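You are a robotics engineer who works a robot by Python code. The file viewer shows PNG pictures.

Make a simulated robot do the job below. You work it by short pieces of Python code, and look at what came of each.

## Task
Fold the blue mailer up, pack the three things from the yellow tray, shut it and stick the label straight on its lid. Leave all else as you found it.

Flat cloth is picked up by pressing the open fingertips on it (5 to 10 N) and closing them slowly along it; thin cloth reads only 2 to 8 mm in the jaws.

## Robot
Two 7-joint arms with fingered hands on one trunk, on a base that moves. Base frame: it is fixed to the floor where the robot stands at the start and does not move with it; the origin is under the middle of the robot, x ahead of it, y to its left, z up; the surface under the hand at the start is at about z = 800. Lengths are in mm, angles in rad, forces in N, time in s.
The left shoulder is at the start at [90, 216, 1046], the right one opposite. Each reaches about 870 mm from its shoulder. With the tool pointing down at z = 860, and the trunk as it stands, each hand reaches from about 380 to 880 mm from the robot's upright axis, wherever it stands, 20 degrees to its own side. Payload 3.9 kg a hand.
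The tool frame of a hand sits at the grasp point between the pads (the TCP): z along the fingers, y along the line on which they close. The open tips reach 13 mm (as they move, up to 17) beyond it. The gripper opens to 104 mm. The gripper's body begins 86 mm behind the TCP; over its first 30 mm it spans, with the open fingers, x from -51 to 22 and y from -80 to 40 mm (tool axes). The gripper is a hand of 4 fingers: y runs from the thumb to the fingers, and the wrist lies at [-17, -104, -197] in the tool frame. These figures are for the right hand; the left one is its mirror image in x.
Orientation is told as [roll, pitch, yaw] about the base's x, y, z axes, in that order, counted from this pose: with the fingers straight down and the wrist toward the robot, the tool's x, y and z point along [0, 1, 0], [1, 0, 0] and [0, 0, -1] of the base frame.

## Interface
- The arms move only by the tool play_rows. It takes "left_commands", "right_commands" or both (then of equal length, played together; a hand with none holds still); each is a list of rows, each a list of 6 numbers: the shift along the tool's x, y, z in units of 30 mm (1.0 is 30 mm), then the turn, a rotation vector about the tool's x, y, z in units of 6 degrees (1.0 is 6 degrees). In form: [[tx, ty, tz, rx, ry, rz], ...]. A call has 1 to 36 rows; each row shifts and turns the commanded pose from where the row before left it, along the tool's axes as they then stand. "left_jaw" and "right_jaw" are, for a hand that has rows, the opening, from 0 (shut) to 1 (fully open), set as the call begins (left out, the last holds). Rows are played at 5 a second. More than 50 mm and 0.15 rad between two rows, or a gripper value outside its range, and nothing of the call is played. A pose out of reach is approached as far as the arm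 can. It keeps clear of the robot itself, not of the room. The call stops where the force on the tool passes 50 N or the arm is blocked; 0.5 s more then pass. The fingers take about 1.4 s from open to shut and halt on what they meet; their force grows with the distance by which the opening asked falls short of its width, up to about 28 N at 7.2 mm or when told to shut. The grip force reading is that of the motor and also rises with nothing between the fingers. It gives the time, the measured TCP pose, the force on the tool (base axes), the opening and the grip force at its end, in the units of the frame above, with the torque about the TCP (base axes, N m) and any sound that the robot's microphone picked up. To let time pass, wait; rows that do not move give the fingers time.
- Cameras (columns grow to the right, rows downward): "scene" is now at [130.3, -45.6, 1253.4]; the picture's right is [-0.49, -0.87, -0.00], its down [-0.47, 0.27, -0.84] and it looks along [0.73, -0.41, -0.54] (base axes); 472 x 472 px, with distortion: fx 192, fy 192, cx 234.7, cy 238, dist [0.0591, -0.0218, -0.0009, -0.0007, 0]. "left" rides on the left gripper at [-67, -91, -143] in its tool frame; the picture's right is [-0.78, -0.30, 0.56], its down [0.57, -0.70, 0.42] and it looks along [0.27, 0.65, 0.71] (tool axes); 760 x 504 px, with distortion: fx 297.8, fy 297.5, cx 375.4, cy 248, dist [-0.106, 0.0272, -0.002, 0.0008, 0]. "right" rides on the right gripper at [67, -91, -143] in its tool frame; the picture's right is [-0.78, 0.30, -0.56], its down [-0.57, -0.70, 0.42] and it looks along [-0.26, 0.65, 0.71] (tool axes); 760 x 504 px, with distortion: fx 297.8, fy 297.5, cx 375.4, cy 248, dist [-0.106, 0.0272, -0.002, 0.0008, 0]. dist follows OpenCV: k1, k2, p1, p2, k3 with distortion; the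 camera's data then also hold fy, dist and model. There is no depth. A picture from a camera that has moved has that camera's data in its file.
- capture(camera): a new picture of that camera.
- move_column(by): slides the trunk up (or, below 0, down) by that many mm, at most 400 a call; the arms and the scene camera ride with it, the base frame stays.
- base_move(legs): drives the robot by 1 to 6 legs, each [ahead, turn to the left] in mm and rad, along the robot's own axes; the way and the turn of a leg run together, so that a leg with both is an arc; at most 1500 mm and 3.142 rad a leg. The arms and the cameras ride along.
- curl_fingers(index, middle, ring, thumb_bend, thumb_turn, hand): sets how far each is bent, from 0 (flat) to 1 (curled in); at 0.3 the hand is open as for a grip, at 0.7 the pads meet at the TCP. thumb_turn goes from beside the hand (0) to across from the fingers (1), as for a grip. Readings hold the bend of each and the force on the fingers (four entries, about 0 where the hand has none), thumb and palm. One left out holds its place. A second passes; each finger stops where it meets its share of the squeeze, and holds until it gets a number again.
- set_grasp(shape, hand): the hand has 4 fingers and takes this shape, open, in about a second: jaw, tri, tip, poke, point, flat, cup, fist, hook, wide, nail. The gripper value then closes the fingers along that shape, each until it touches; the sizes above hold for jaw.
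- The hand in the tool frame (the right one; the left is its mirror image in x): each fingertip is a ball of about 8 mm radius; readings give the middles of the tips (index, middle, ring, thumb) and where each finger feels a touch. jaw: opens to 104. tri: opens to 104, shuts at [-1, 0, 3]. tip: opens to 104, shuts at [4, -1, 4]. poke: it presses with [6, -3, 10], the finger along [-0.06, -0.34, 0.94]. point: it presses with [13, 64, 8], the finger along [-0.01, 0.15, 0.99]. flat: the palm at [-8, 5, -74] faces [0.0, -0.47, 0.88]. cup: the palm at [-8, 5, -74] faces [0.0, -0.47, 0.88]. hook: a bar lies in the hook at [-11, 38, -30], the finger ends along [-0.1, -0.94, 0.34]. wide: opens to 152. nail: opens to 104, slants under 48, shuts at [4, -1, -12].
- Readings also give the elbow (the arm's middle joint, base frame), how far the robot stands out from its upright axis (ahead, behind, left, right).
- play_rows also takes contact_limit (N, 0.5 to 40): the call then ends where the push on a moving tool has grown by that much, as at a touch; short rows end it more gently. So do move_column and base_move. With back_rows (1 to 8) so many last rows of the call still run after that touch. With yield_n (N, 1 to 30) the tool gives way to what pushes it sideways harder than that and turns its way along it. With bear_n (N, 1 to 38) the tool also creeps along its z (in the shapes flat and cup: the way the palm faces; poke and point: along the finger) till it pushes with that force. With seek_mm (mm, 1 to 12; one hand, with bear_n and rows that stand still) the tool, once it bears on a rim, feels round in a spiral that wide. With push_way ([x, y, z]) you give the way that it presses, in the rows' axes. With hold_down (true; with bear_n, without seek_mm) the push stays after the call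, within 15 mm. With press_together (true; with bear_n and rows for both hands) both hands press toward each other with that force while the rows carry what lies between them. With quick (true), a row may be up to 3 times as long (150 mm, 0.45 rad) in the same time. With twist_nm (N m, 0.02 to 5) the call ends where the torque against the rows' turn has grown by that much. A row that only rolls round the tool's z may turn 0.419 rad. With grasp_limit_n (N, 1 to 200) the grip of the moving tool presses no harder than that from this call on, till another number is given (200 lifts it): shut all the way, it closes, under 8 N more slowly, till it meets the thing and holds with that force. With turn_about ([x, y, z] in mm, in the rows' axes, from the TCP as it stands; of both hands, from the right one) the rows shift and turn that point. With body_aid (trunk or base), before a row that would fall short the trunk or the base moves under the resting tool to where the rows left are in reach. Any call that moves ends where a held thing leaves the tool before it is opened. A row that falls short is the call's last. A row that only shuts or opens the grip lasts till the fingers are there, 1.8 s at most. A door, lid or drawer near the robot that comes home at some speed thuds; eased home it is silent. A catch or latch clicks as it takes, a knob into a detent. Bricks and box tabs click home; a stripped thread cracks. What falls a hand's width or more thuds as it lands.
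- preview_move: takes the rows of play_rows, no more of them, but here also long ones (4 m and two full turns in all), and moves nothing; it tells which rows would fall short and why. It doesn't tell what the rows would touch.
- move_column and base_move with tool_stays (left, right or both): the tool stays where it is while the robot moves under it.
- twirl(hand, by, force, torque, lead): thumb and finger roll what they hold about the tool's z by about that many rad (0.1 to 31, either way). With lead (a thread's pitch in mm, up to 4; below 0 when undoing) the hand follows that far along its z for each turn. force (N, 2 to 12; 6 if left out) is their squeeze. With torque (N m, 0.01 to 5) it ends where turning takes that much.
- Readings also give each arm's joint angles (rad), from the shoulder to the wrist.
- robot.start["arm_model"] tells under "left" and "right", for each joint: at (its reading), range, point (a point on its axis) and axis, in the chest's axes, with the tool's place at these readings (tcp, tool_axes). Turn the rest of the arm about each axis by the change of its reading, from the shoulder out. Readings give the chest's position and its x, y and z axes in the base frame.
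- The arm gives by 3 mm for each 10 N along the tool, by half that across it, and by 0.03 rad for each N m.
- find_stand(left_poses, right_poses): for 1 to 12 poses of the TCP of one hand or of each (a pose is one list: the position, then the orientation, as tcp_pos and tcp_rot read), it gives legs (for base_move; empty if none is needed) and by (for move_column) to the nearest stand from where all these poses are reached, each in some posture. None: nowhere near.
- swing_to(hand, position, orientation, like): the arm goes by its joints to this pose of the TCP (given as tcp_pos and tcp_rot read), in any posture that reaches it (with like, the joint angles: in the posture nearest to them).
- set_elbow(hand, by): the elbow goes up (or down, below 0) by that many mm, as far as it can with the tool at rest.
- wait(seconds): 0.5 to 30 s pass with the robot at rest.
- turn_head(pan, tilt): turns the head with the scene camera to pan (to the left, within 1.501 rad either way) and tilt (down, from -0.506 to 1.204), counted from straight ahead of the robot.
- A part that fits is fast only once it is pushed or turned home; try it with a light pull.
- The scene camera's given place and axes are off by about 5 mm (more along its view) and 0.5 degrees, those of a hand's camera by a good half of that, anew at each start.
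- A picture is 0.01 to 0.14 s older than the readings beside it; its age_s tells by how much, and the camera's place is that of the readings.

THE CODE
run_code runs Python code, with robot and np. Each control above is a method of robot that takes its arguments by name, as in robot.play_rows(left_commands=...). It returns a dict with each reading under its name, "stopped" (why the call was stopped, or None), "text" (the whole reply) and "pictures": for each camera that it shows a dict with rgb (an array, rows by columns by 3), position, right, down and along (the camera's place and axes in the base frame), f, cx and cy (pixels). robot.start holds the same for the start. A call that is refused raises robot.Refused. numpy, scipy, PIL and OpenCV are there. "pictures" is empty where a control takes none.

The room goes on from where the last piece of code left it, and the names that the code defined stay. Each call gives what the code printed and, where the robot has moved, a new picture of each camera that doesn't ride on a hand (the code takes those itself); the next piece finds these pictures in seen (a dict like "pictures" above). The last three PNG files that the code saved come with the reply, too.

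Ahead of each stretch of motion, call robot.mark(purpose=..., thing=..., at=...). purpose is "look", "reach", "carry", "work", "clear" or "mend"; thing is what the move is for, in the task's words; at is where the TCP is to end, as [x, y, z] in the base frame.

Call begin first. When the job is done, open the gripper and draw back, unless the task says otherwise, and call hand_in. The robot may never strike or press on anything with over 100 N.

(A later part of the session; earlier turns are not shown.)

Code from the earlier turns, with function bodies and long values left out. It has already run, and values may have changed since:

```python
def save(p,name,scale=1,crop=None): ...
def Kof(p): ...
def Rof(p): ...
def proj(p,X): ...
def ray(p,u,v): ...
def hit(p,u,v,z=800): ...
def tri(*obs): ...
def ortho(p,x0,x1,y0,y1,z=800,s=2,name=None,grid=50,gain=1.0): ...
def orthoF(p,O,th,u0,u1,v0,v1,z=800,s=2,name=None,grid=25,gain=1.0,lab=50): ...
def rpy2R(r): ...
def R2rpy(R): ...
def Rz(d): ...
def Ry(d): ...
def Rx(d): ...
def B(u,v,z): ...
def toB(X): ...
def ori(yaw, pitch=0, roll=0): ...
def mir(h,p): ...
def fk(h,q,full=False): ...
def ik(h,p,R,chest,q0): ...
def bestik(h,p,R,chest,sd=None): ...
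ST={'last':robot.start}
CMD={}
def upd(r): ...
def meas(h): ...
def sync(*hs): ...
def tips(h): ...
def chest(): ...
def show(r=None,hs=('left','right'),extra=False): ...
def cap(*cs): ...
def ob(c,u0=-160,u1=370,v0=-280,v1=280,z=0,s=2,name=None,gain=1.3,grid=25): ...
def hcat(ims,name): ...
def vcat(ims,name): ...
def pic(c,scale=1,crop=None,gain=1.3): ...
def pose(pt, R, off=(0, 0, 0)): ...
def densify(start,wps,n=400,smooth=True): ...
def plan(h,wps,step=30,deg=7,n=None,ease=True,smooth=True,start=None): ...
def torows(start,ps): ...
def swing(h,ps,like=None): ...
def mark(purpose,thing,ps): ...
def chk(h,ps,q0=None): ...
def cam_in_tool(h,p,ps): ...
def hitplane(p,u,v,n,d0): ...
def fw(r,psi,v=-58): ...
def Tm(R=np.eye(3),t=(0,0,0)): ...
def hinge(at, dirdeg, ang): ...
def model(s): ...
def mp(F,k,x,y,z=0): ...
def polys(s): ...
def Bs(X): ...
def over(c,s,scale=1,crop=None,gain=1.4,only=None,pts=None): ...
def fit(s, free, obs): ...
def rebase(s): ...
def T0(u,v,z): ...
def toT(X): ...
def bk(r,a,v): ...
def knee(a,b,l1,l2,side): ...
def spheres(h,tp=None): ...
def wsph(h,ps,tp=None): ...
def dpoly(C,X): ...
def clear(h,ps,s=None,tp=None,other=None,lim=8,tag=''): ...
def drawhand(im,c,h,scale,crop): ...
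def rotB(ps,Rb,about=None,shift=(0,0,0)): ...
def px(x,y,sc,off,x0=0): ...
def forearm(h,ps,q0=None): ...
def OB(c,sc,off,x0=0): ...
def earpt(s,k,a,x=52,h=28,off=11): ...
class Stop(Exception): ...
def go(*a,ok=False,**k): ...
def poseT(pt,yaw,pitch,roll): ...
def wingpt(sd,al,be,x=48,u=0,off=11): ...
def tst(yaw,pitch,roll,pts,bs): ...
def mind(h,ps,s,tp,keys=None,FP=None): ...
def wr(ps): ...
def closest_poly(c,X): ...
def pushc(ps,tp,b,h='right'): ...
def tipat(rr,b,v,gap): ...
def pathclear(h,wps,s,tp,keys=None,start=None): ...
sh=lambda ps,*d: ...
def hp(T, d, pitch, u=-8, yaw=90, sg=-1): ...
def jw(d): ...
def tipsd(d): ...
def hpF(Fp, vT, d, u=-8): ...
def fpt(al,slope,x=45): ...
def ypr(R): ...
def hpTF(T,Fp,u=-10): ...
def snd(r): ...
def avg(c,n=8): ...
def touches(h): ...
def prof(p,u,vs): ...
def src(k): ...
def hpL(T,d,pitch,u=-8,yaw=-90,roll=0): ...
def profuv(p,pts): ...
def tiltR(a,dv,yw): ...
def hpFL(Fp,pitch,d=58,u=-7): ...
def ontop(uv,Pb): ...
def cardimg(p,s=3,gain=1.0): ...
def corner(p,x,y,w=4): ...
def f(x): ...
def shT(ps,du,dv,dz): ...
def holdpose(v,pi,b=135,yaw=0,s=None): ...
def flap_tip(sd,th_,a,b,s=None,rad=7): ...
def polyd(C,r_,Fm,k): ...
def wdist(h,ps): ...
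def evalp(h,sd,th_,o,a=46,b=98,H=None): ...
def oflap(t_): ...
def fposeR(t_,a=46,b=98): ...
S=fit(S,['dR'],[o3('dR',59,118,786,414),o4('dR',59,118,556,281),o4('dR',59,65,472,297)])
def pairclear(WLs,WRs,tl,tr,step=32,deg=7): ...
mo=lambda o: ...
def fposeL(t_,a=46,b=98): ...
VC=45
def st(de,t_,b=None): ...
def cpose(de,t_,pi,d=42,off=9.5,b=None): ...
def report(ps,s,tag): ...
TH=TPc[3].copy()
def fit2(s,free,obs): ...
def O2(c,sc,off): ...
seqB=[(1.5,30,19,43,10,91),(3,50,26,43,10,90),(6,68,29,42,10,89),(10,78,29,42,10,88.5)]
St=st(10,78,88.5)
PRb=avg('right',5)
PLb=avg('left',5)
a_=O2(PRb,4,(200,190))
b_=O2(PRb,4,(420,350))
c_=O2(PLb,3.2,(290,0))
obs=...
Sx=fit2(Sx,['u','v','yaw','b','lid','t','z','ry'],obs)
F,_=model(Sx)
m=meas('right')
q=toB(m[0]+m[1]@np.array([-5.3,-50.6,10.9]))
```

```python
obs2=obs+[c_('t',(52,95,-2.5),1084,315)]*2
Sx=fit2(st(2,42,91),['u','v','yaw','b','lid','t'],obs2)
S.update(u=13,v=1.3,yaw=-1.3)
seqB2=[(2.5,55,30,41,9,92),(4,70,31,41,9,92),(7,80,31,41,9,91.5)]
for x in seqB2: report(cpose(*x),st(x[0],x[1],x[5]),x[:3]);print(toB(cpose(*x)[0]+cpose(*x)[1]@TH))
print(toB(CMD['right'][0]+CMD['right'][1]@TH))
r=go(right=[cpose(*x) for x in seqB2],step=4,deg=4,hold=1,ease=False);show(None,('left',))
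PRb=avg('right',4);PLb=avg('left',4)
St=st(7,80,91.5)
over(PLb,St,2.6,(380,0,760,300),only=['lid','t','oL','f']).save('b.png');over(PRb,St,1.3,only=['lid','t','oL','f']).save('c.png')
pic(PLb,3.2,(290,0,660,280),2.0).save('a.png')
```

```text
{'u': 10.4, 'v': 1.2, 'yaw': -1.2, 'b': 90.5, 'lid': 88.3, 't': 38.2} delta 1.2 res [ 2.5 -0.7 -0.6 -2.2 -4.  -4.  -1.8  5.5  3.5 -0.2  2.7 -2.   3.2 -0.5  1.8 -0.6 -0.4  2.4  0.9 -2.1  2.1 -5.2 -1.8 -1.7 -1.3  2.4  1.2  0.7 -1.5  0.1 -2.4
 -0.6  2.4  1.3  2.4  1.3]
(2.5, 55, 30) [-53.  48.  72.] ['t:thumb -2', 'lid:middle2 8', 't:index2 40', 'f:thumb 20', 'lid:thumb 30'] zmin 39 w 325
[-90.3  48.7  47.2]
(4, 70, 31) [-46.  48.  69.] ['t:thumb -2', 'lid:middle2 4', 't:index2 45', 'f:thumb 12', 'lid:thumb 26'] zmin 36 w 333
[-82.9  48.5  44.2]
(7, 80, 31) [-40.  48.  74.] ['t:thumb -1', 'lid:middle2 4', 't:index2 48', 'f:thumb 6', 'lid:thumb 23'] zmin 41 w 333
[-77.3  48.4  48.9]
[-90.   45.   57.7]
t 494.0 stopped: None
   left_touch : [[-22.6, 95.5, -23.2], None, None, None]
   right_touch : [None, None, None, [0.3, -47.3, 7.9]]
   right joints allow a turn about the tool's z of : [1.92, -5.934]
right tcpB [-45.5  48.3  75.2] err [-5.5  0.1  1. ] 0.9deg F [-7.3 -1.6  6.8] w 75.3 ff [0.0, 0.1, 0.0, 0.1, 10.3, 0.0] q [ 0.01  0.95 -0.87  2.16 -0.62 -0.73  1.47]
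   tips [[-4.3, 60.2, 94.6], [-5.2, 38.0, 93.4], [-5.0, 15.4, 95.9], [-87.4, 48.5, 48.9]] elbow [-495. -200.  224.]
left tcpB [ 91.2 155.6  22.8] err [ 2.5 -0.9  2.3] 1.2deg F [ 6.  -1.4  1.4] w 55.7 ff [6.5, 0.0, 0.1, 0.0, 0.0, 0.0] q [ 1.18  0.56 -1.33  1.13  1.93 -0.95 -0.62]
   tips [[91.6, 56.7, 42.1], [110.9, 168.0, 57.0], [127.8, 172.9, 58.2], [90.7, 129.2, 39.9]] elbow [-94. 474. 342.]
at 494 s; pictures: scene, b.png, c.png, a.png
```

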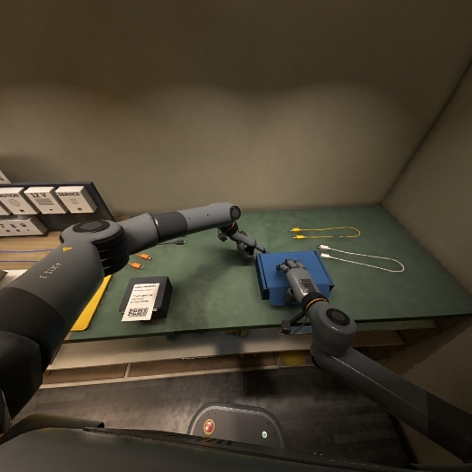

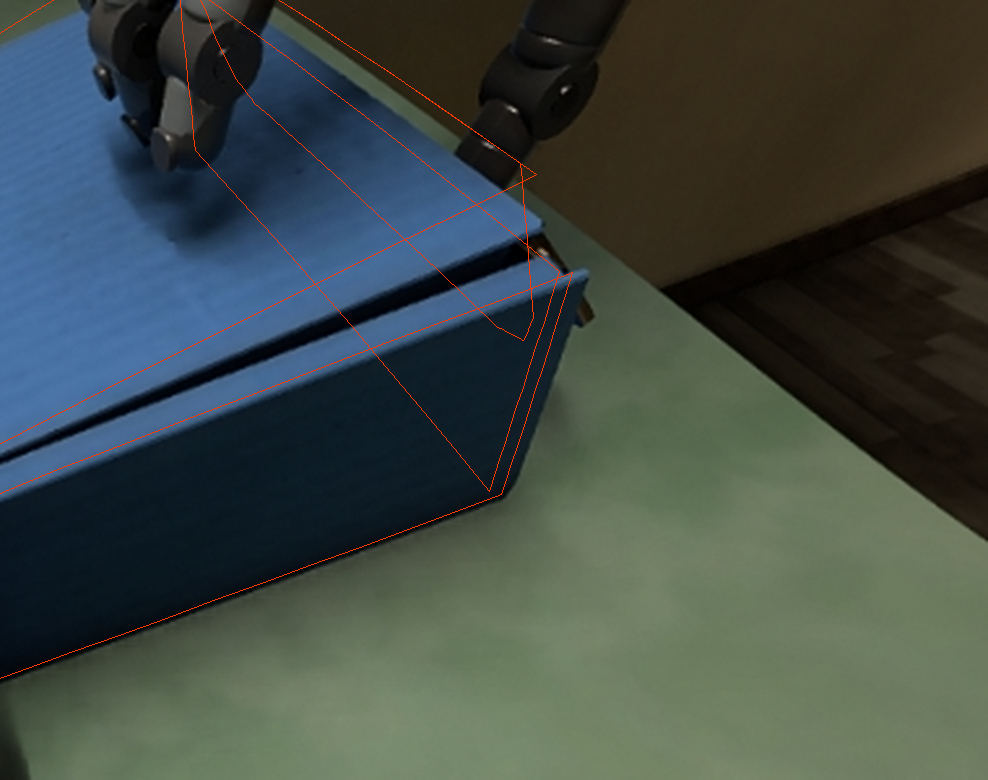

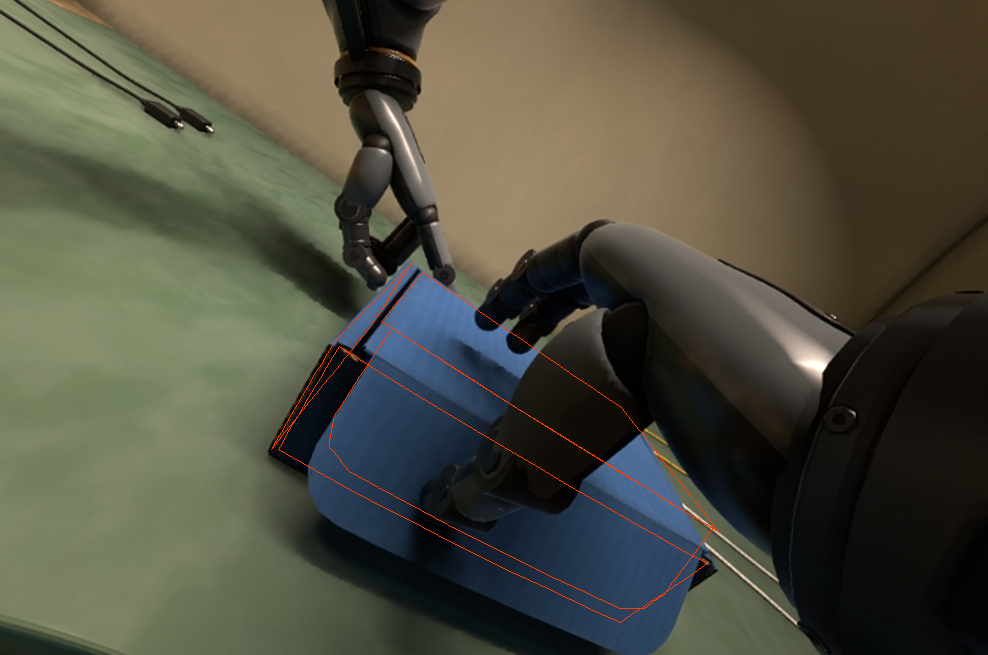

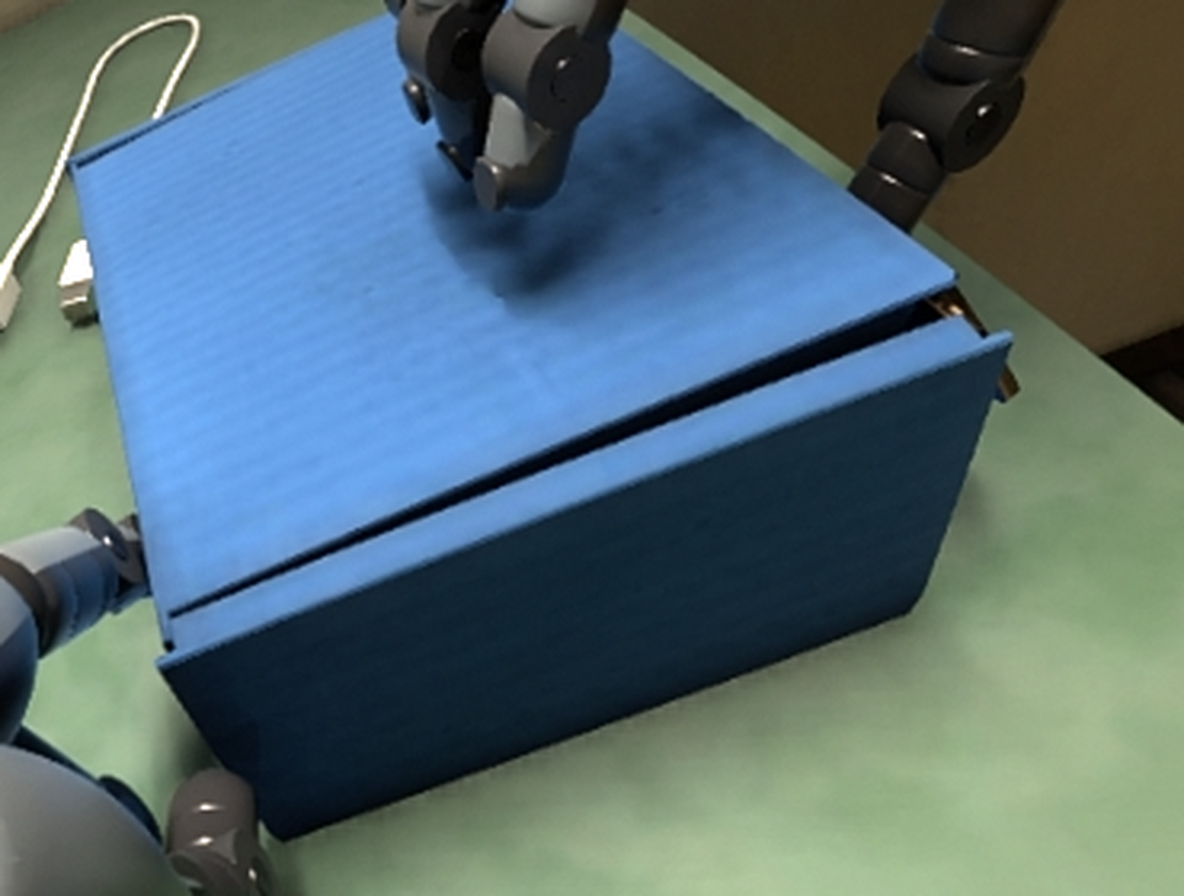

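```python
S['u']=19
seqC=[(5,66,31,40,8,90),(9,77,30,40,8,90),(14,86,28,40,8,90),(20,93,26,40,8,90)]
for x in seqC: p_=cpose(*x);report(p_,st(x[0],x[1],x[5]),x[:3]);print(toB(p_[0]+p_[1]@TH))
r=go(right=[cpose(*x) for x in seqC[1:]],step=4,deg=4,hold=1,ease=False);show(None,('left',))
PRb=avg('right',4);PLb=avg('left',4)
St=st(20,93,90);St['u']=12
over(PLb,St,2.6,(380,0,760,300),only=['lid','t','oL','f']).save('b.png');over(PRb,St,1.3,only=['lid','t','oL','f']).save('c.png')
pic(PLb,3.2,(290,0,660,280),2.0).save('a.png')
```

```text
(5, 66, 31) [-39.  48.  75.] ['t:thumb -2', 'lid:middle2 7', 't:index2 44', 'f:thumb 11', 'lid:thumb 27'] zmin 41 w 334
[-75.8  48.5  49.4]
(9, 77, 30) [-33.  48.  81.] ['t:thumb -2', 'lid:middle2 7', 't:index2 47', 'f:thumb 6', 'lid:thumb 23'] zmin 48 w 332
[-70.6  48.3  56.4]
(14, 86, 28) [-27.  48.  90.] ['t:thumb -2', 'lid:middle2 9', 't:index2 50', 'f:thumb 1', 'lid:thumb 21'] zmin 59 w 328
[-65.7  48.2  67.1]
(20, 93, 26) [-21.  48. 103.] ['t:thumb -3', 'lid:middle2 12', 't:palm 50', 'f:thumb 5', 'lid:thumb 20'] zmin 73 w 324
[-60.6  48.1  81.2]
t 496.5 stopped: None
   left_touch : [[-23.0, 95.4, -23.4], None, None, None]
   right_touch : [None, None, None, [4.0, -42.7, 12.8]]
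   right joints allow a turn about the tool's z of : [1.92, -4.538]
right tcpB [-23.8  48.5 101.9] err [-2.5  0.5 -1.2] 0.4deg F [ 0.6 -0.1  0.3] w 71.3 ff [0.1, 0.0, 0.0, 0.0, 1.1, 0.1] q [ 0.16  0.99 -0.9   2.22 -0.35 -0.84  1.37]
   tips [[18.6, 60.1, 118.6], [17.6, 37.9, 117.3], [17.9, 15.3, 119.6], [-55.8, 48.4, 81.5]] elbow [-461. -212.  238.]
left tcpB [ 87.6 156.5  20.5] err [-1.1  0.  -0. ] 0.2deg F [ 0.8 -0.7 -1.1] w 55.7 ff [0.5, 0.0, 0.0, 0.0, 0.0, 0.0] q [ 1.18  0.56 -1.33  1.13  1.94 -0.96 -0.63]
   tips [[86.7, 58.3, 40.7], [107.5, 168.5, 54.8], [124.5, 173.2, 55.9], [86.6, 130.1, 37.6]] elbow [-95. 472. 341.]
at 497 s; pictures: scene, b.png, c.png, a.png
```

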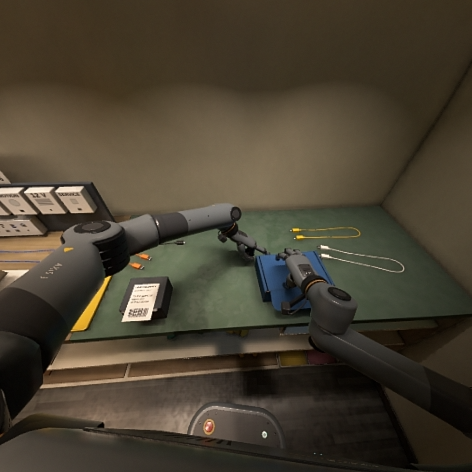

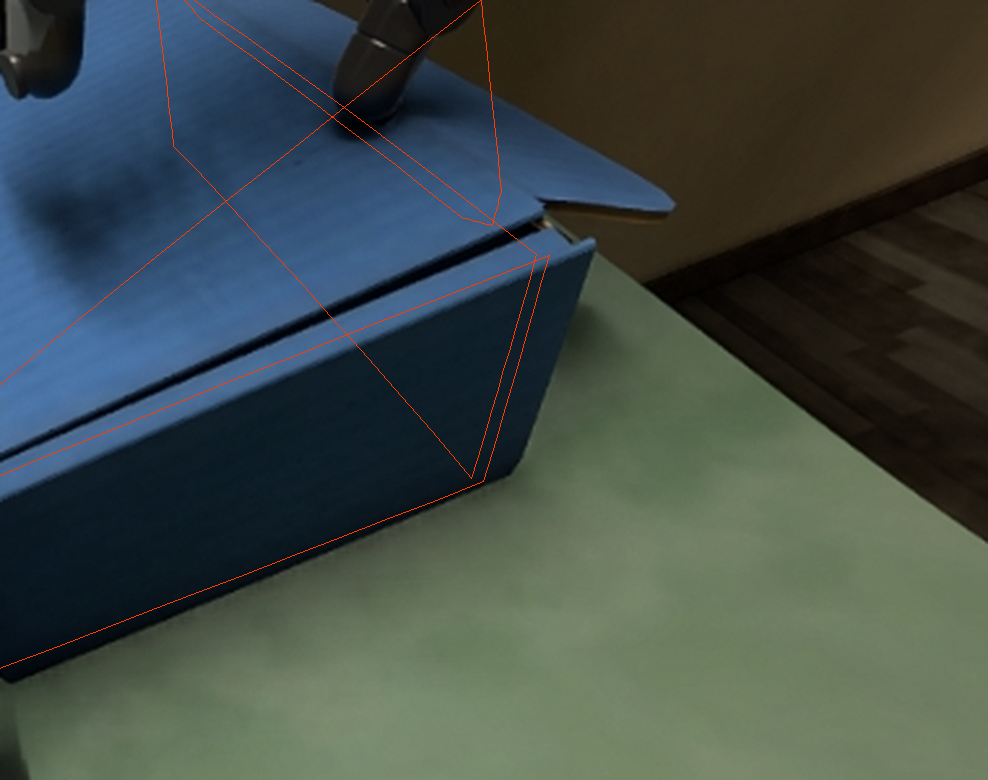

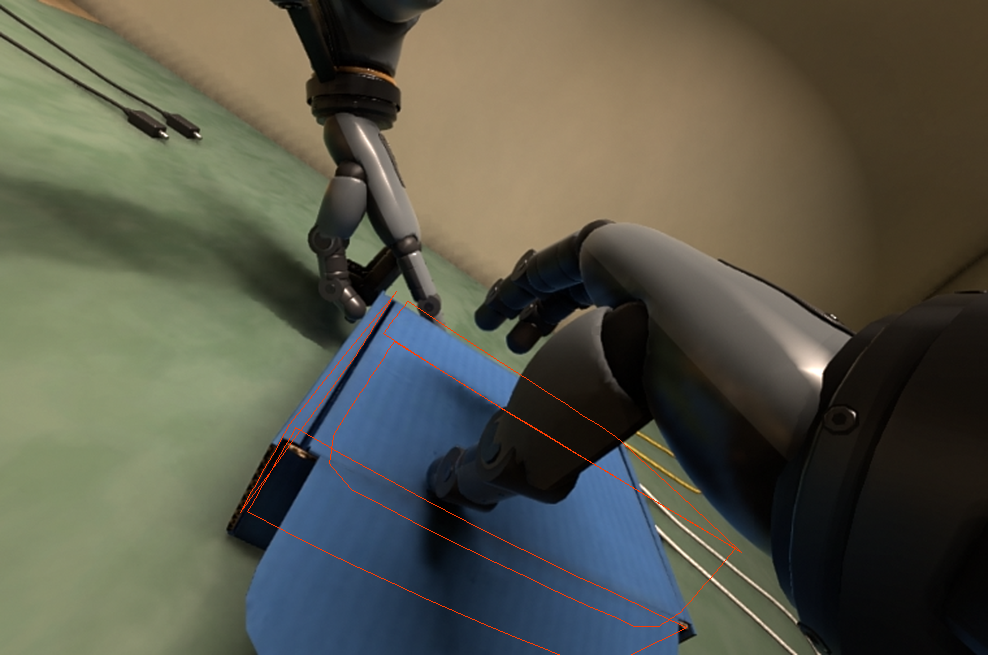

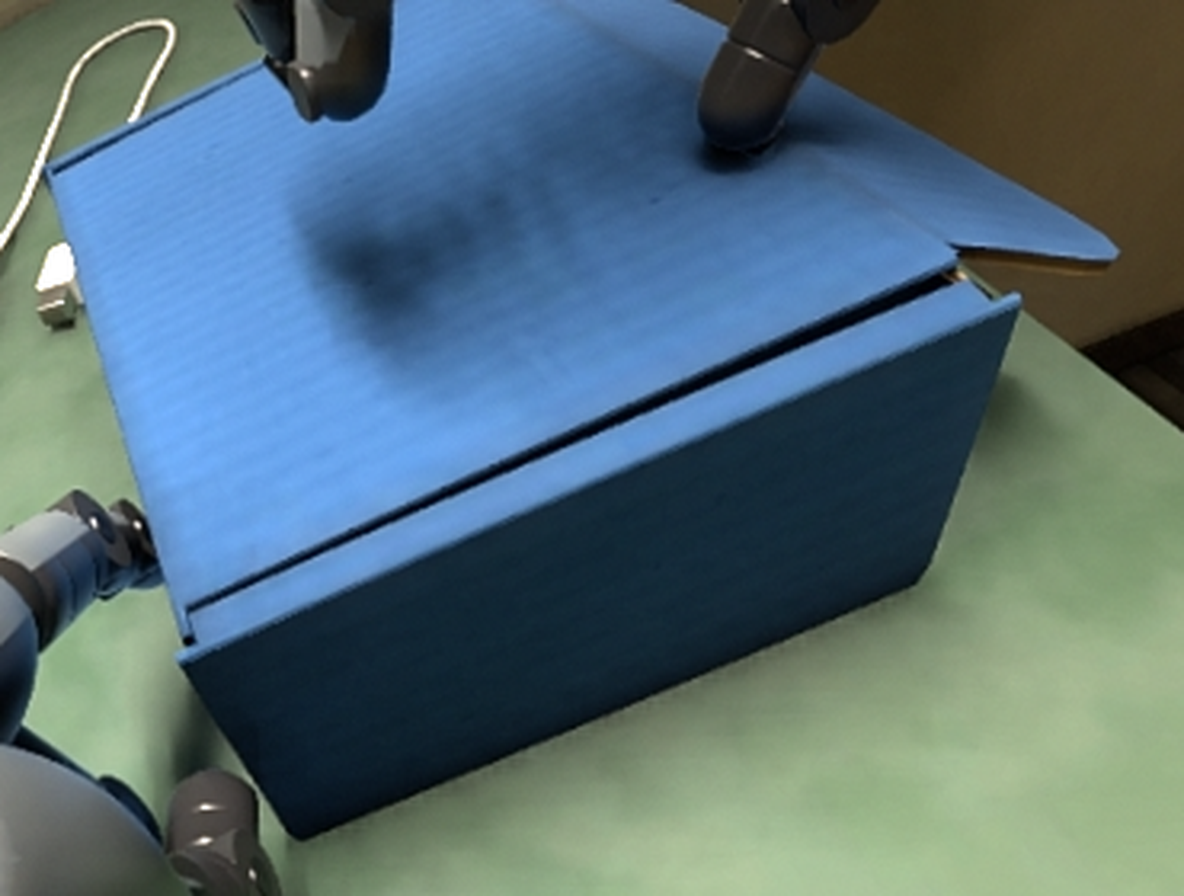

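```python
c_=O2(PLb,3.2,(290,0))
obs=[c_('oL',(70,75.5,-0.5),1021,297),c_('oL',(70,-75.5,-0.5),176,657),c_('oL',(-2,-75.5,-0.5),302,840),c_('oL',(-2,75.5,-0.5),922,582),c_('lid',(143.5,102,-2.5),957,252),c_('oR',(70,75.5,-0.5),44,170),c_('t',(52,95,-2.5),1120,253),c_('lid',(0,102,-2.5),187,606)]
a_=O2(PRb,1.3,(0,0))
obs+=[a_('oL',(70,75.5,-0.5),272,442),a_('oL',(70,-75.5,-0.5),383,293),a_('oL',(-2,75.5,-0.5),227,532),a_('oR',(70,-75.5,-0.5),696,635),a_('lid',(143.5,102,-2.5),309,449),a_('t',(0,97,-2.5),319,456)]
S['u']=3;Sx=fit2(st(1,28,91),['u','v','yaw','b','lid','t'],obs)
S.update(u=Sx['u'],v=Sx['v'],yaw=Sx['yaw'])
DD=104;TPc=tipsd(DD);TH=TPc[3].copy()
def stE(Eu,Ez,b,u0):
    s=dict(S);s.update(b=b,u=u0)
    hu=73.5+68*np.cos(np.radians(b));hz=68*np.sin(np.radians(b));D_=np.hypot(hu-Eu,Ez-hz)
    t_=np.degrees(np.arccos((D_**2-143.5**2-62**2)/(2*143.5*62)));de=np.degrees(np.arctan2(Ez-hz,hu-Eu)+np.arcsin(62*np.sin(np.radians(t_))/D_))
    s['lid']=180-de-b;s['t']=t_;return s,de,t_
def fgap(ps,s):
    C,r_,n_=wsph('right',ps,TPc);m_=~np.isin(n_,['thumb','thenar']);F,_=model(s);return min(polyd(C,r_,F,k)[m_].min() for k in ('lid','t'))
def epose(Eu,Ez,b,u0,lead,gap,below=9):
    s,de,t_=stE(Eu,Ez,b,u0);F,_=model(s);c=mp(F,'t',62,VC,-1.25)+[-6.5,0,-below]
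    for pi in np.arange(50,-10,-0.5):
        if fgap(pose(c,ori(s['yaw'],pi,4),TH),s)<gap: break
    W_=mp(F,'f',67.5,0,-2.5);q=np.linalg.inv(F['t'])@np.r_[W_,1]
    print('E',Eu,Ez,'delta %.1f t %.1f pitch %.1f'%(de,t_,pi),'thumb',c.round(1),'wall edge d %.0f gap %.0f'%(q[0],q[2]))
    ps=pose(c+[lead,0,0],ori(s['yaw'],pi,4),TH);report(pose(c,ori(s['yaw'],pi,4),TH),s,'    ');return ps
for x in ((-126.5,55,91,3,0,0),(-118,60,89,4,2,5),(-105,68,86,5,6,6),(-92,77,85,6,7,6),(-78,85,85,6,7,5),(-62,89,85,6,6,3)): epose(*x)
```

```text
{'u': 5.9, 'v': 4.2, 'yaw': 0.9, 'b': 91.6, 'lid': 88.4, 't': 27.7} delta 0.0 res [ 2.4 -4.6 -0.4 -1.1 -0.7  2.3  1.4  0.   1.2  1.  -2.2 -1.5  3.2  2.4 -2.  -2.7  3.3 -1.5  2.3 -2.2 -1.5  1.3  0.1 -2.   0.5 -1.5  0.9  0.1]
E -126.5 55 delta 5.5 t 31.0 pitch 25.0 thumb [-131.2   47.2   47.1] wall edge d 12 gap 10
     [-85.  48.  71.] ['t:thumb -3', 'lid:middle2 -0', 't:index2 23', 'f:thumb 49', 'lid:thenar 54'] zmin 39 w 300
E -118 60 delta 10.6 t 44.2 pitch 31.0 thumb [-121.9   47.3   52. ] wall edge d 24 gap 16
     [-79.  48.  81.] ['t:thumb -2', 'lid:middle2 4', 't:index2 23', 'f:thumb 40', 'lid:thenar 54'] zmin 44 w 303
E -105 68 delta 16.9 t 59.1 pitch 34.0 thumb [-108.    47.5   59.9] wall edge d 42 gap 19
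     [-66.  48.  91.] ['t:thumb -1', 'lid:middle2 6', 't:index2 24', 'f:thumb 27', 'lid:thenar 50'] zmin 52 w 307
E -92 77 delta 23.4 t 73.6 pitch 34.0 thumb [-94.2  47.7  68.8] wall edge d 60 gap 18
     [-52.  48. 100.] ['t:thumb -1', 'lid:middle2 6', 't:index2 26', 'f:thumb 14', 'lid:thenar 43'] zmin 61 w 310
E -78 85 delta 29.3 t 87.9 pitch 30.0 thumb [-80.3  48.   76.7] wall edge d 77 gap 10
     [-36.  48. 105.] ['t:thumb -2', 'lid:middle2 5', 't:index1 28', 'f:thumb 4', 'lid:thenar 31'] zmin 69 w 314
E -62 89 delta 33.5 t 102.9 pitch 22.5 thumb [-64.4  48.2  80.4] wall edge d 88 gap -7
     [-17.  49. 103.] ['t:thumb -3', 'lid:middle2 3', 't:palm 21', 'f:thumb 5', 'lid:thenar 10'] zmin 72 w 328
at 497 s; pictures: none, as the robot has not moved
```

```python
sync('right')
S.update(yaw=0,v=3)
def tpose(u,z,pi): return pose((u,48.5,z),ori(0,pi,4),TH)
WT=[tpose(-88,81,12),tpose(-118,69,11.5),tpose(-137,60,16.5),tpose(-136,47,24.5)]
go(right=WT,step=12,preview=True)
mark('mend','tuck flap of the blue mailer',WT[-1])
r=go(right=WT,left=[sh(CMD['left'],1,0,12)],step=10,deg=5,right_jaw=jw(DD),hold=1)
PRb=avg('right',4);PLb=avg('left',4)
St=st(5,28,91);St['u']=6
over(PLb,St,2.6,(380,0,760,300),only=['lid','t','oL','f']).save('b.png');over(PRb,St,1.3,only=['lid','t','oL','f']).save('c.png')
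```

```text
10 rows: every row is in reach
right fingertips at the last pose, as now bent (base frame): [[499.0, -343.0, 890.0], [494.0, -364.0, 889.0], [489.0, -386.0, 891.0], [421.0, -336.0, 854.0]]
t 499.4 stopped: None
   right_touch : [None, [-13.4, 51.0, 11.1], None, None]
   left joints allow a turn about the tool's z of : [0.349, -2.618]
   right joints allow a turn about the tool's z of : [1.92, -5.411]
left tcpB [ 88.7 155.9  33.9] err [-1.1 -0.6  1.4] 0.2deg F [ 0.5 -0.5 -0.3] w 55.3 ff [0.2, 0.0, 0.0, 0.0, 0.1, 0.0] q [ 1.2   0.58 -1.32  1.16  1.93 -0.97 -0.61]
   tips [[86.6, 58.4, 53.5], [108.7, 167.8, 68.2], [125.7, 172.3, 69.3], [87.5, 129.5, 51.0]] elbow [-94. 476. 344.]
right tcpB [-88.7  48.6  72.5] err [1.  0.3 1.7] 0.5deg F [ 0.5 -0.3  0.6] w 88.1 ff [0.2, 1.0, 0.0, 0.0, 0.1, 0.0] q [-0.04  1.06 -0.91  2.29 -0.53 -0.82  1.45]
   tips [[-39.9, 60.5, 90.5], [-39.8, 38.1, 89.9], [-41.7, 14.5, 91.2], [-136.2, 49.0, 48.0]] elbow [-511. -218.  248.]
at 499 s; pictures: scene, b.png, c.png
```

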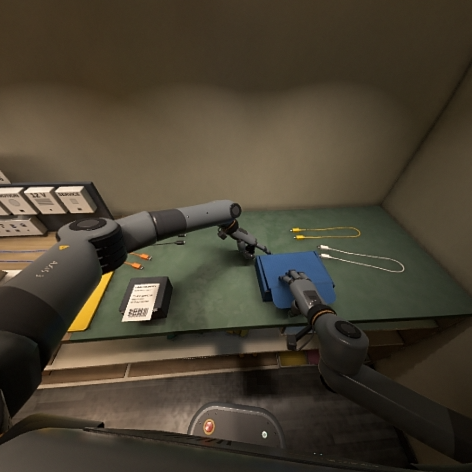

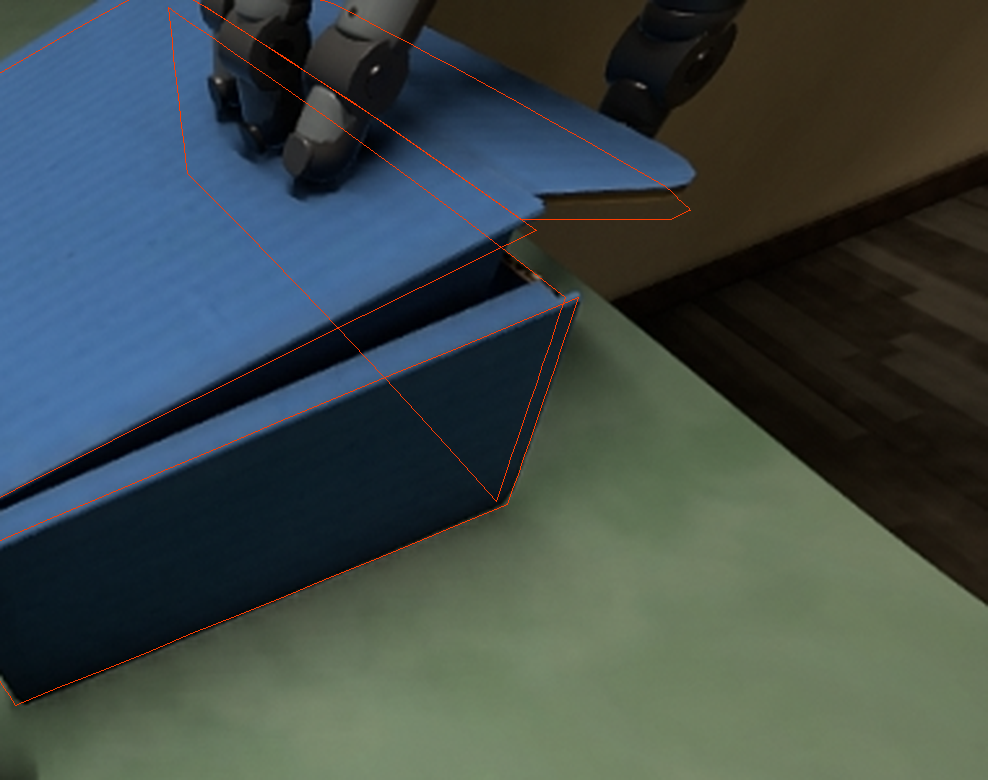

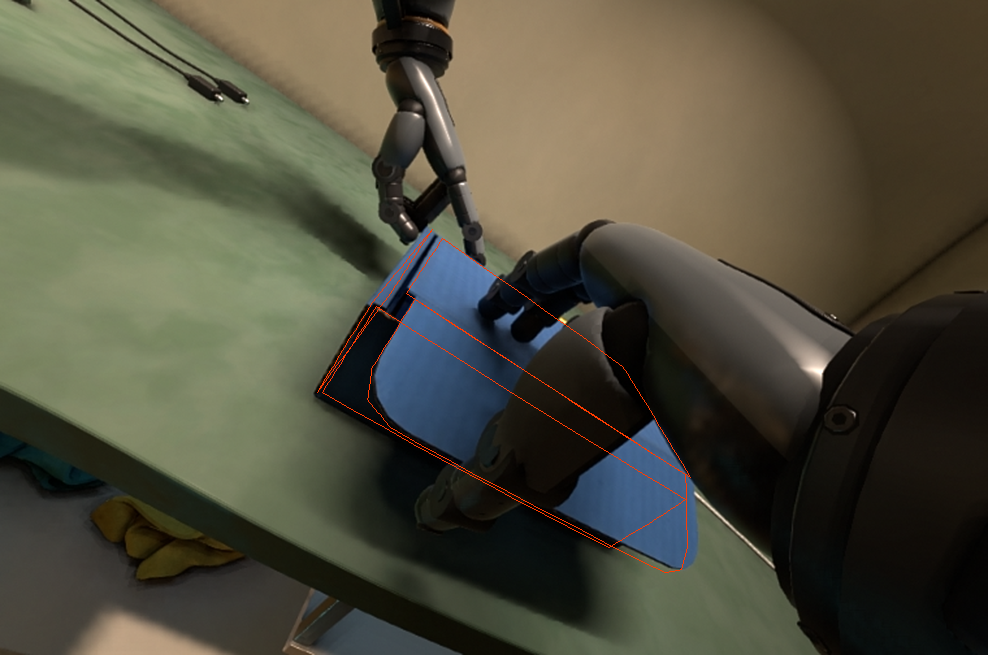

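```python
WE=[tpose(-124,48,25.5),tpose(-115,52,30.5),tpose(-101,60,34),tpose(-87,68.5,34)]
mark('work','tuck flap of the blue mailer',WE[-1])
r=go(right=WE,step=4.5,deg=3,hold=1,ease=False);show(None,('left',))
PRb=avg('right',4);PLb=avg('left',4)
St,_,_=stE(-92,77,85,6)
over(PLb,St,2.6,(380,0,760,300),only=['lid','t','oL','f']).save('b.png');over(PRb,St,1.3,only=['lid','t','oL','f']).save('c.png')
pic(PLb,3.2,(290,0,660,280),2.0).save('a.png')
```

```text
t 502.7 stopped: None
   left_touch : [[-22.6, 95.9, -24.6], None, None, None]
   right_touch : [None, None, None, [2.8, -35.3, -43.8]]
   right joints allow a turn about the tool's z of : [1.92, -5.934]
right tcpB [-44.5  47.8 101. ] err [ 0.8 -0.5  1.4] 0.4deg F [-4.3 -1.   1.5] w 88.1 ff [0.0, 0.2, 0.0, 0.0, 3.9, 0.1] q [ 0.    0.97 -0.85  2.2  -0.69 -0.74  1.52]
   tips [[0.5, 59.9, 127.0], [0.7, 37.5, 126.4], [-1.2, 13.9, 127.4], [-85.8, 47.3, 70.0]] elbow [-500. -203.  230.]
left tcpB [ 90.1 156.4  32.6] err [ 0.3 -0.1  0.1] 0.6deg F [ 3.7  1.  -1.6] w 56.6 ff [3.2, 0.1, 0.0, 0.1, 0.0, 0.1] q [ 1.19  0.58 -1.32  1.16  1.93 -0.96 -0.61]
   tips [[90.0, 57.9, 53.2], [109.9, 168.7, 66.8], [126.9, 173.5, 68.0], [89.3, 130.1, 49.7]] elbow [-92. 478. 344.]
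at 503 s; pictures: scene, b.png, c.png, a.png
```

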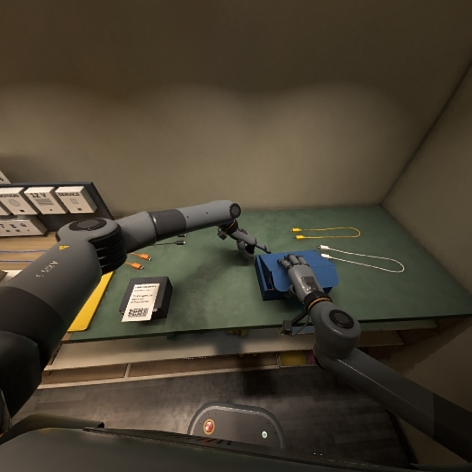

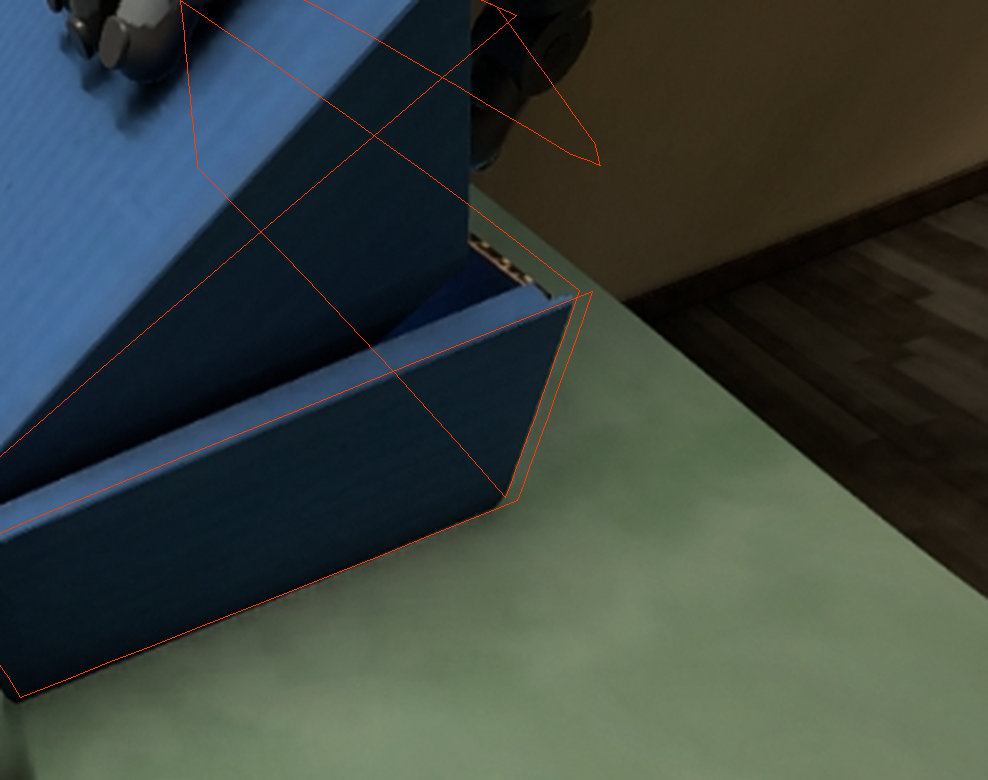

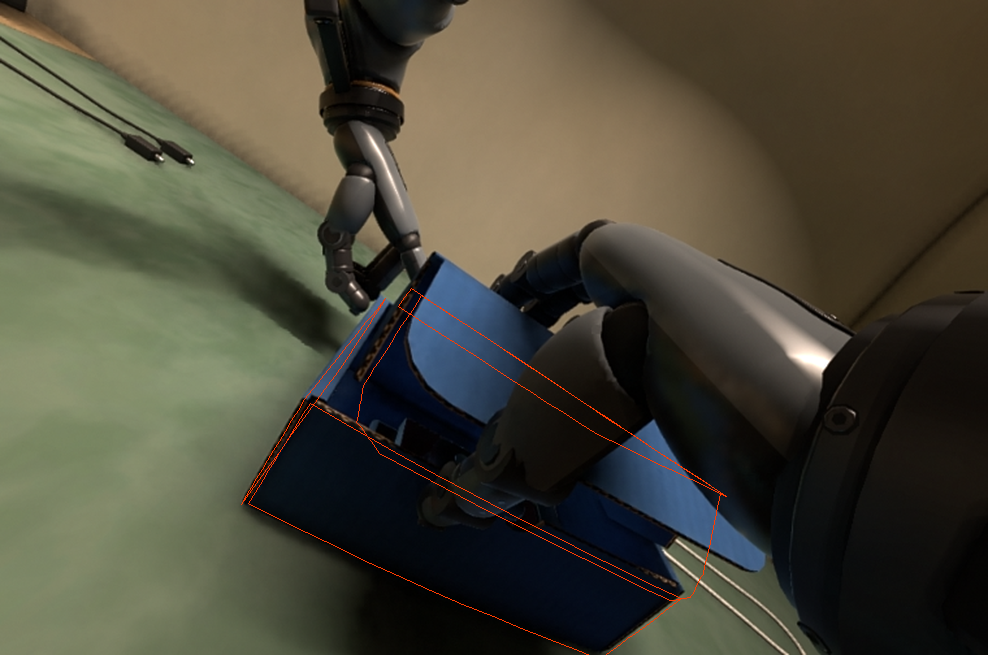

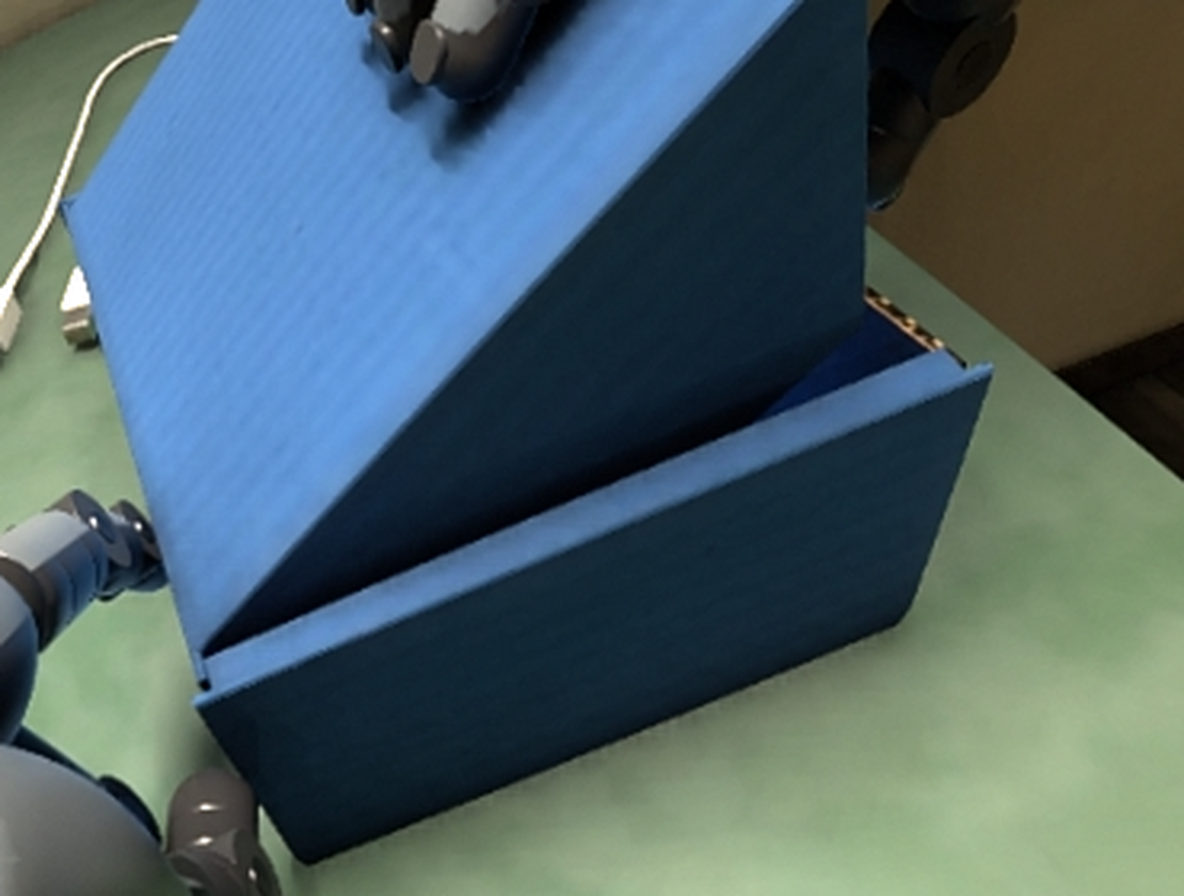

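```python
c_=O2(PLb,3.2,(290,0));a_=O2(PRb,1.3,(0,0))
obs=[c_('oL',(70,75.5,-0.5),993,367),c_('oL',(70,-75.5,-0.5),195,702),c_('oL',(-2,-75.5,-0.5),306,864),c_('oL',(-2,75.5,-0.5),903,621),c_('oR',(70,75.5,-0.5),62,205),c_('lid',(0,102,-2.5),203,650),
a_('oL',(70,75.5,-0.5),304,397),a_('oL',(70,-75.5,-0.5),382,297),a_('oL',(-2,75.5,-0.5),242,503),a_('oR',(70,-75.5,-0.5),682,591),a_('lid',(143.5,102,-2.5),434,252),a_('t',(62,79,-2.5),432,386),a_('t',(62,-79,-2.5),752,571)]
s0,_,_=stE(-107,117,91,9);Sx=fit2(s0,['u','v','yaw','b','lid','t'],obs)
m=meas('right');F,_=model(Sx);print('edge model',mp(F,'t',62,45,-1.25),'touch',toB(m[0]+m[1]@np.array([2.8,-35.3,-43.8])),'finger gap',fgap(m,Sx))
C,r_,n_=wsph('right',m,TPc);d=polyd(C,r_,F,'lid');print([(n_[i],round(d[i],1)) for i in np.argsort(d)[:5]])
pic(PRb,4,(280,280,480,430),2.5).save('a.png')
```

```text
{'u': 10.2, 'v': 4.4, 'yaw': 0.5, 'b': 91.8, 'lid': 57.5, 't': 54.7} delta 30.7 res [ 4.7 -1.7 -1.3  0.   0.1  3.6  3.4  3.  -0.6 -1.9 -3.3  0.1  2.2 -4.5  2.2 -2.1 -0.6 -2.   1.6 -0.6  1.5 -2.6  3.5  3.7  0.4  1.2]
edge model [-99.4  48.4 117.2] touch [-98.3  47.6 117.7] finger gap -1.2841095859221383
[('middle2', np.float64(-1.3)), ('index2', np.float64(-0.9)), ('ring2', np.float64(-0.2)), ('index2', np.float64(3.4)), ('middle2', np.float64(3.9))]
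at 503 s; pictures: a.png
```

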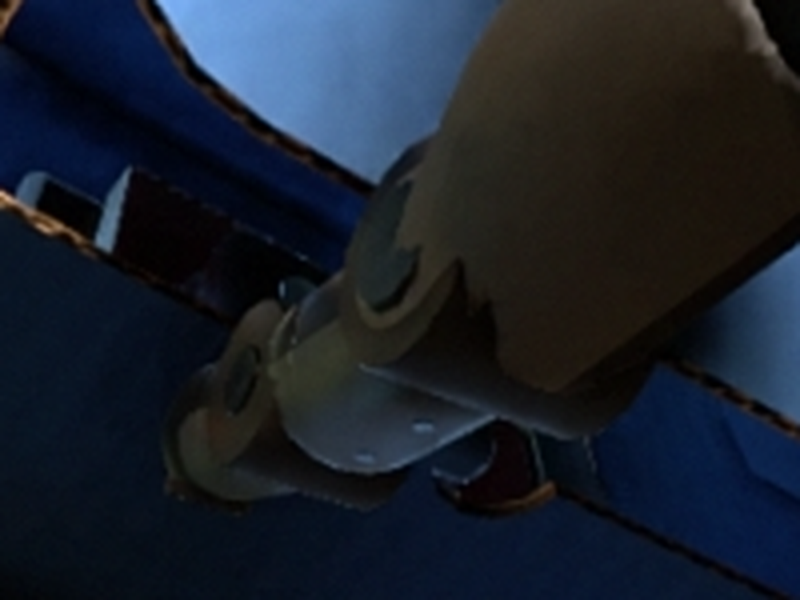

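```python
S.update(yaw=0.3,v=4)
for de in (12,13,14):
    s_=st(de,29,91.8);s_['u']=6;F,_=model(s_);E_=mp(F,'t',62,45,-1.25);c=E_+[-12,0,-10]
    for pi in np.arange(40,0,-0.25):
        if fgap(tpose(c[0],c[2],pi),s_)<-1: break
    print(de,'edge',E_.round(1),'thumb',c.round(1),pi)
    if de==13: P2=(c[0],c[2],pi)
for x in ((-124,86,92,9,0,0),(-116,86,92,10.5,0,0),(-104,86,92,11,0,0),(-90,86,92,11,0,0),(-77,87,92,11,0,0),(-65,88,92,11,0,0)): epose(*x,below=9)
sync('right')
WR_=[tpose(-106,70,33),tpose(-122,73,26),tpose(P2[0]-2,P2[1],P2[2])]
mark('mend','tuck flap of the blue mailer',WR_[-1])
r=go(right=WR_,step=8,deg=4,hold=1)
PRb=avg('right',4);PLb=avg('left',4)
St=st(13,29,91.8);St['u']=6
over(PLb,St,2.6,(380,0,760,300),only=['lid','t','oL','f']).save('b.png');over(PRb,St,1.3,only=['lid','t','oL','f']).save('c.png')
```

```text
12 edge [-122.9   48.3   80.9] thumb [-134.9   48.3   70.9] 18.25
13 edge [-122.6   48.3   84.4] thumb [-134.6   48.3   74.4] 17.5
14 edge [-122.3   48.3   87.8] thumb [-134.3   48.3   77.8] 16.5
E -124 86 delta 16.6 t 38.3 pitch 18.5 thumb [-122.2   48.3   78.2] wall edge d 25 gap 35
     [-74.  48.  97.] ['t:thumb -4', 'lid:middle2 -0', 't:index2 24', 'f:thumb 47', 'lid:thenar 51'] zmin 70 w 288
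E -116 86 delta 20.6 t 52.2 pitch 22.5 thumb [-112.9   48.4   78.1] wall edge d 39 gap 36
     [-66.  48. 100.] ['t:thumb -3', 'lid:middle2 -0', 't:index2 25', 'f:thumb 39', 'lid:thenar 47'] zmin 70 w 291
E -104 86 delta 25.0 t 68.4 pitch 25.0 thumb [-100.6   48.5   77.9] wall edge d 55 gap 32
     [-55.  49. 102.] ['t:thumb -3', 'lid:middle2 -0', 't:index2 28', 'f:thumb 28', 'lid:thenar 39'] zmin 70 w 299
E -90 86 delta 28.7 t 84.0 pitch 25.0 thumb [-86.8  48.5  77.7] wall edge d 70 gap 21
     [-41.  49. 102.] ['t:thumb -3', 'lid:middle2 -1', 't:ring1 28', 'f:thumb 15', 'lid:thenar 28'] zmin 70 w 310
E -77 87 delta 31.7 t 96.9 pitch 22.5 thumb [-73.9  48.6  78.5] wall edge d 80 gap 8
     [-27.  49. 101.] ['t:thumb -3', 'lid:middle2 -0', 't:palm 22', 'f:thumb 5', 'lid:thenar 14'] zmin 71 w 321
E -65 88 delta 33.7 t 108.0 pitch 18.5 thumb [-61.9  48.7  79.3] wall edge d 85 gap -6
     [-13.  49.  98.] ['t:thumb -4', 'lid:middle2 -0', 't:palm 20', 'f:thumb 3', 'lid:thenar -1'] zmin 71 w 336
t 505.2 stopped: None
   right_touch : [None, [-14.0, 50.5, 10.8], None, None]
   right joints allow a turn about the tool's z of : [1.571, -1.047]
right tcpB [-87.7  49.7  92.3] err [ 0.1  1.3 -0.1] 0.4deg F [0.5 0.3 0.3] w 87.7 ff [0.0, 0.6, 0.0, 0.0, 0.1, 0.0] q [ 0.09  1.11 -0.92  2.4  -0.23 -0.96  1.33]
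   tips [[-37.0, 61.4, 104.3], [-37.0, 39.0, 103.5], [-38.0, 15.2, 104.8], [-136.2, 49.6, 74.5]] elbow [-491. -230.  266.]
at 505 s; pictures: scene, b.png, c.png
```

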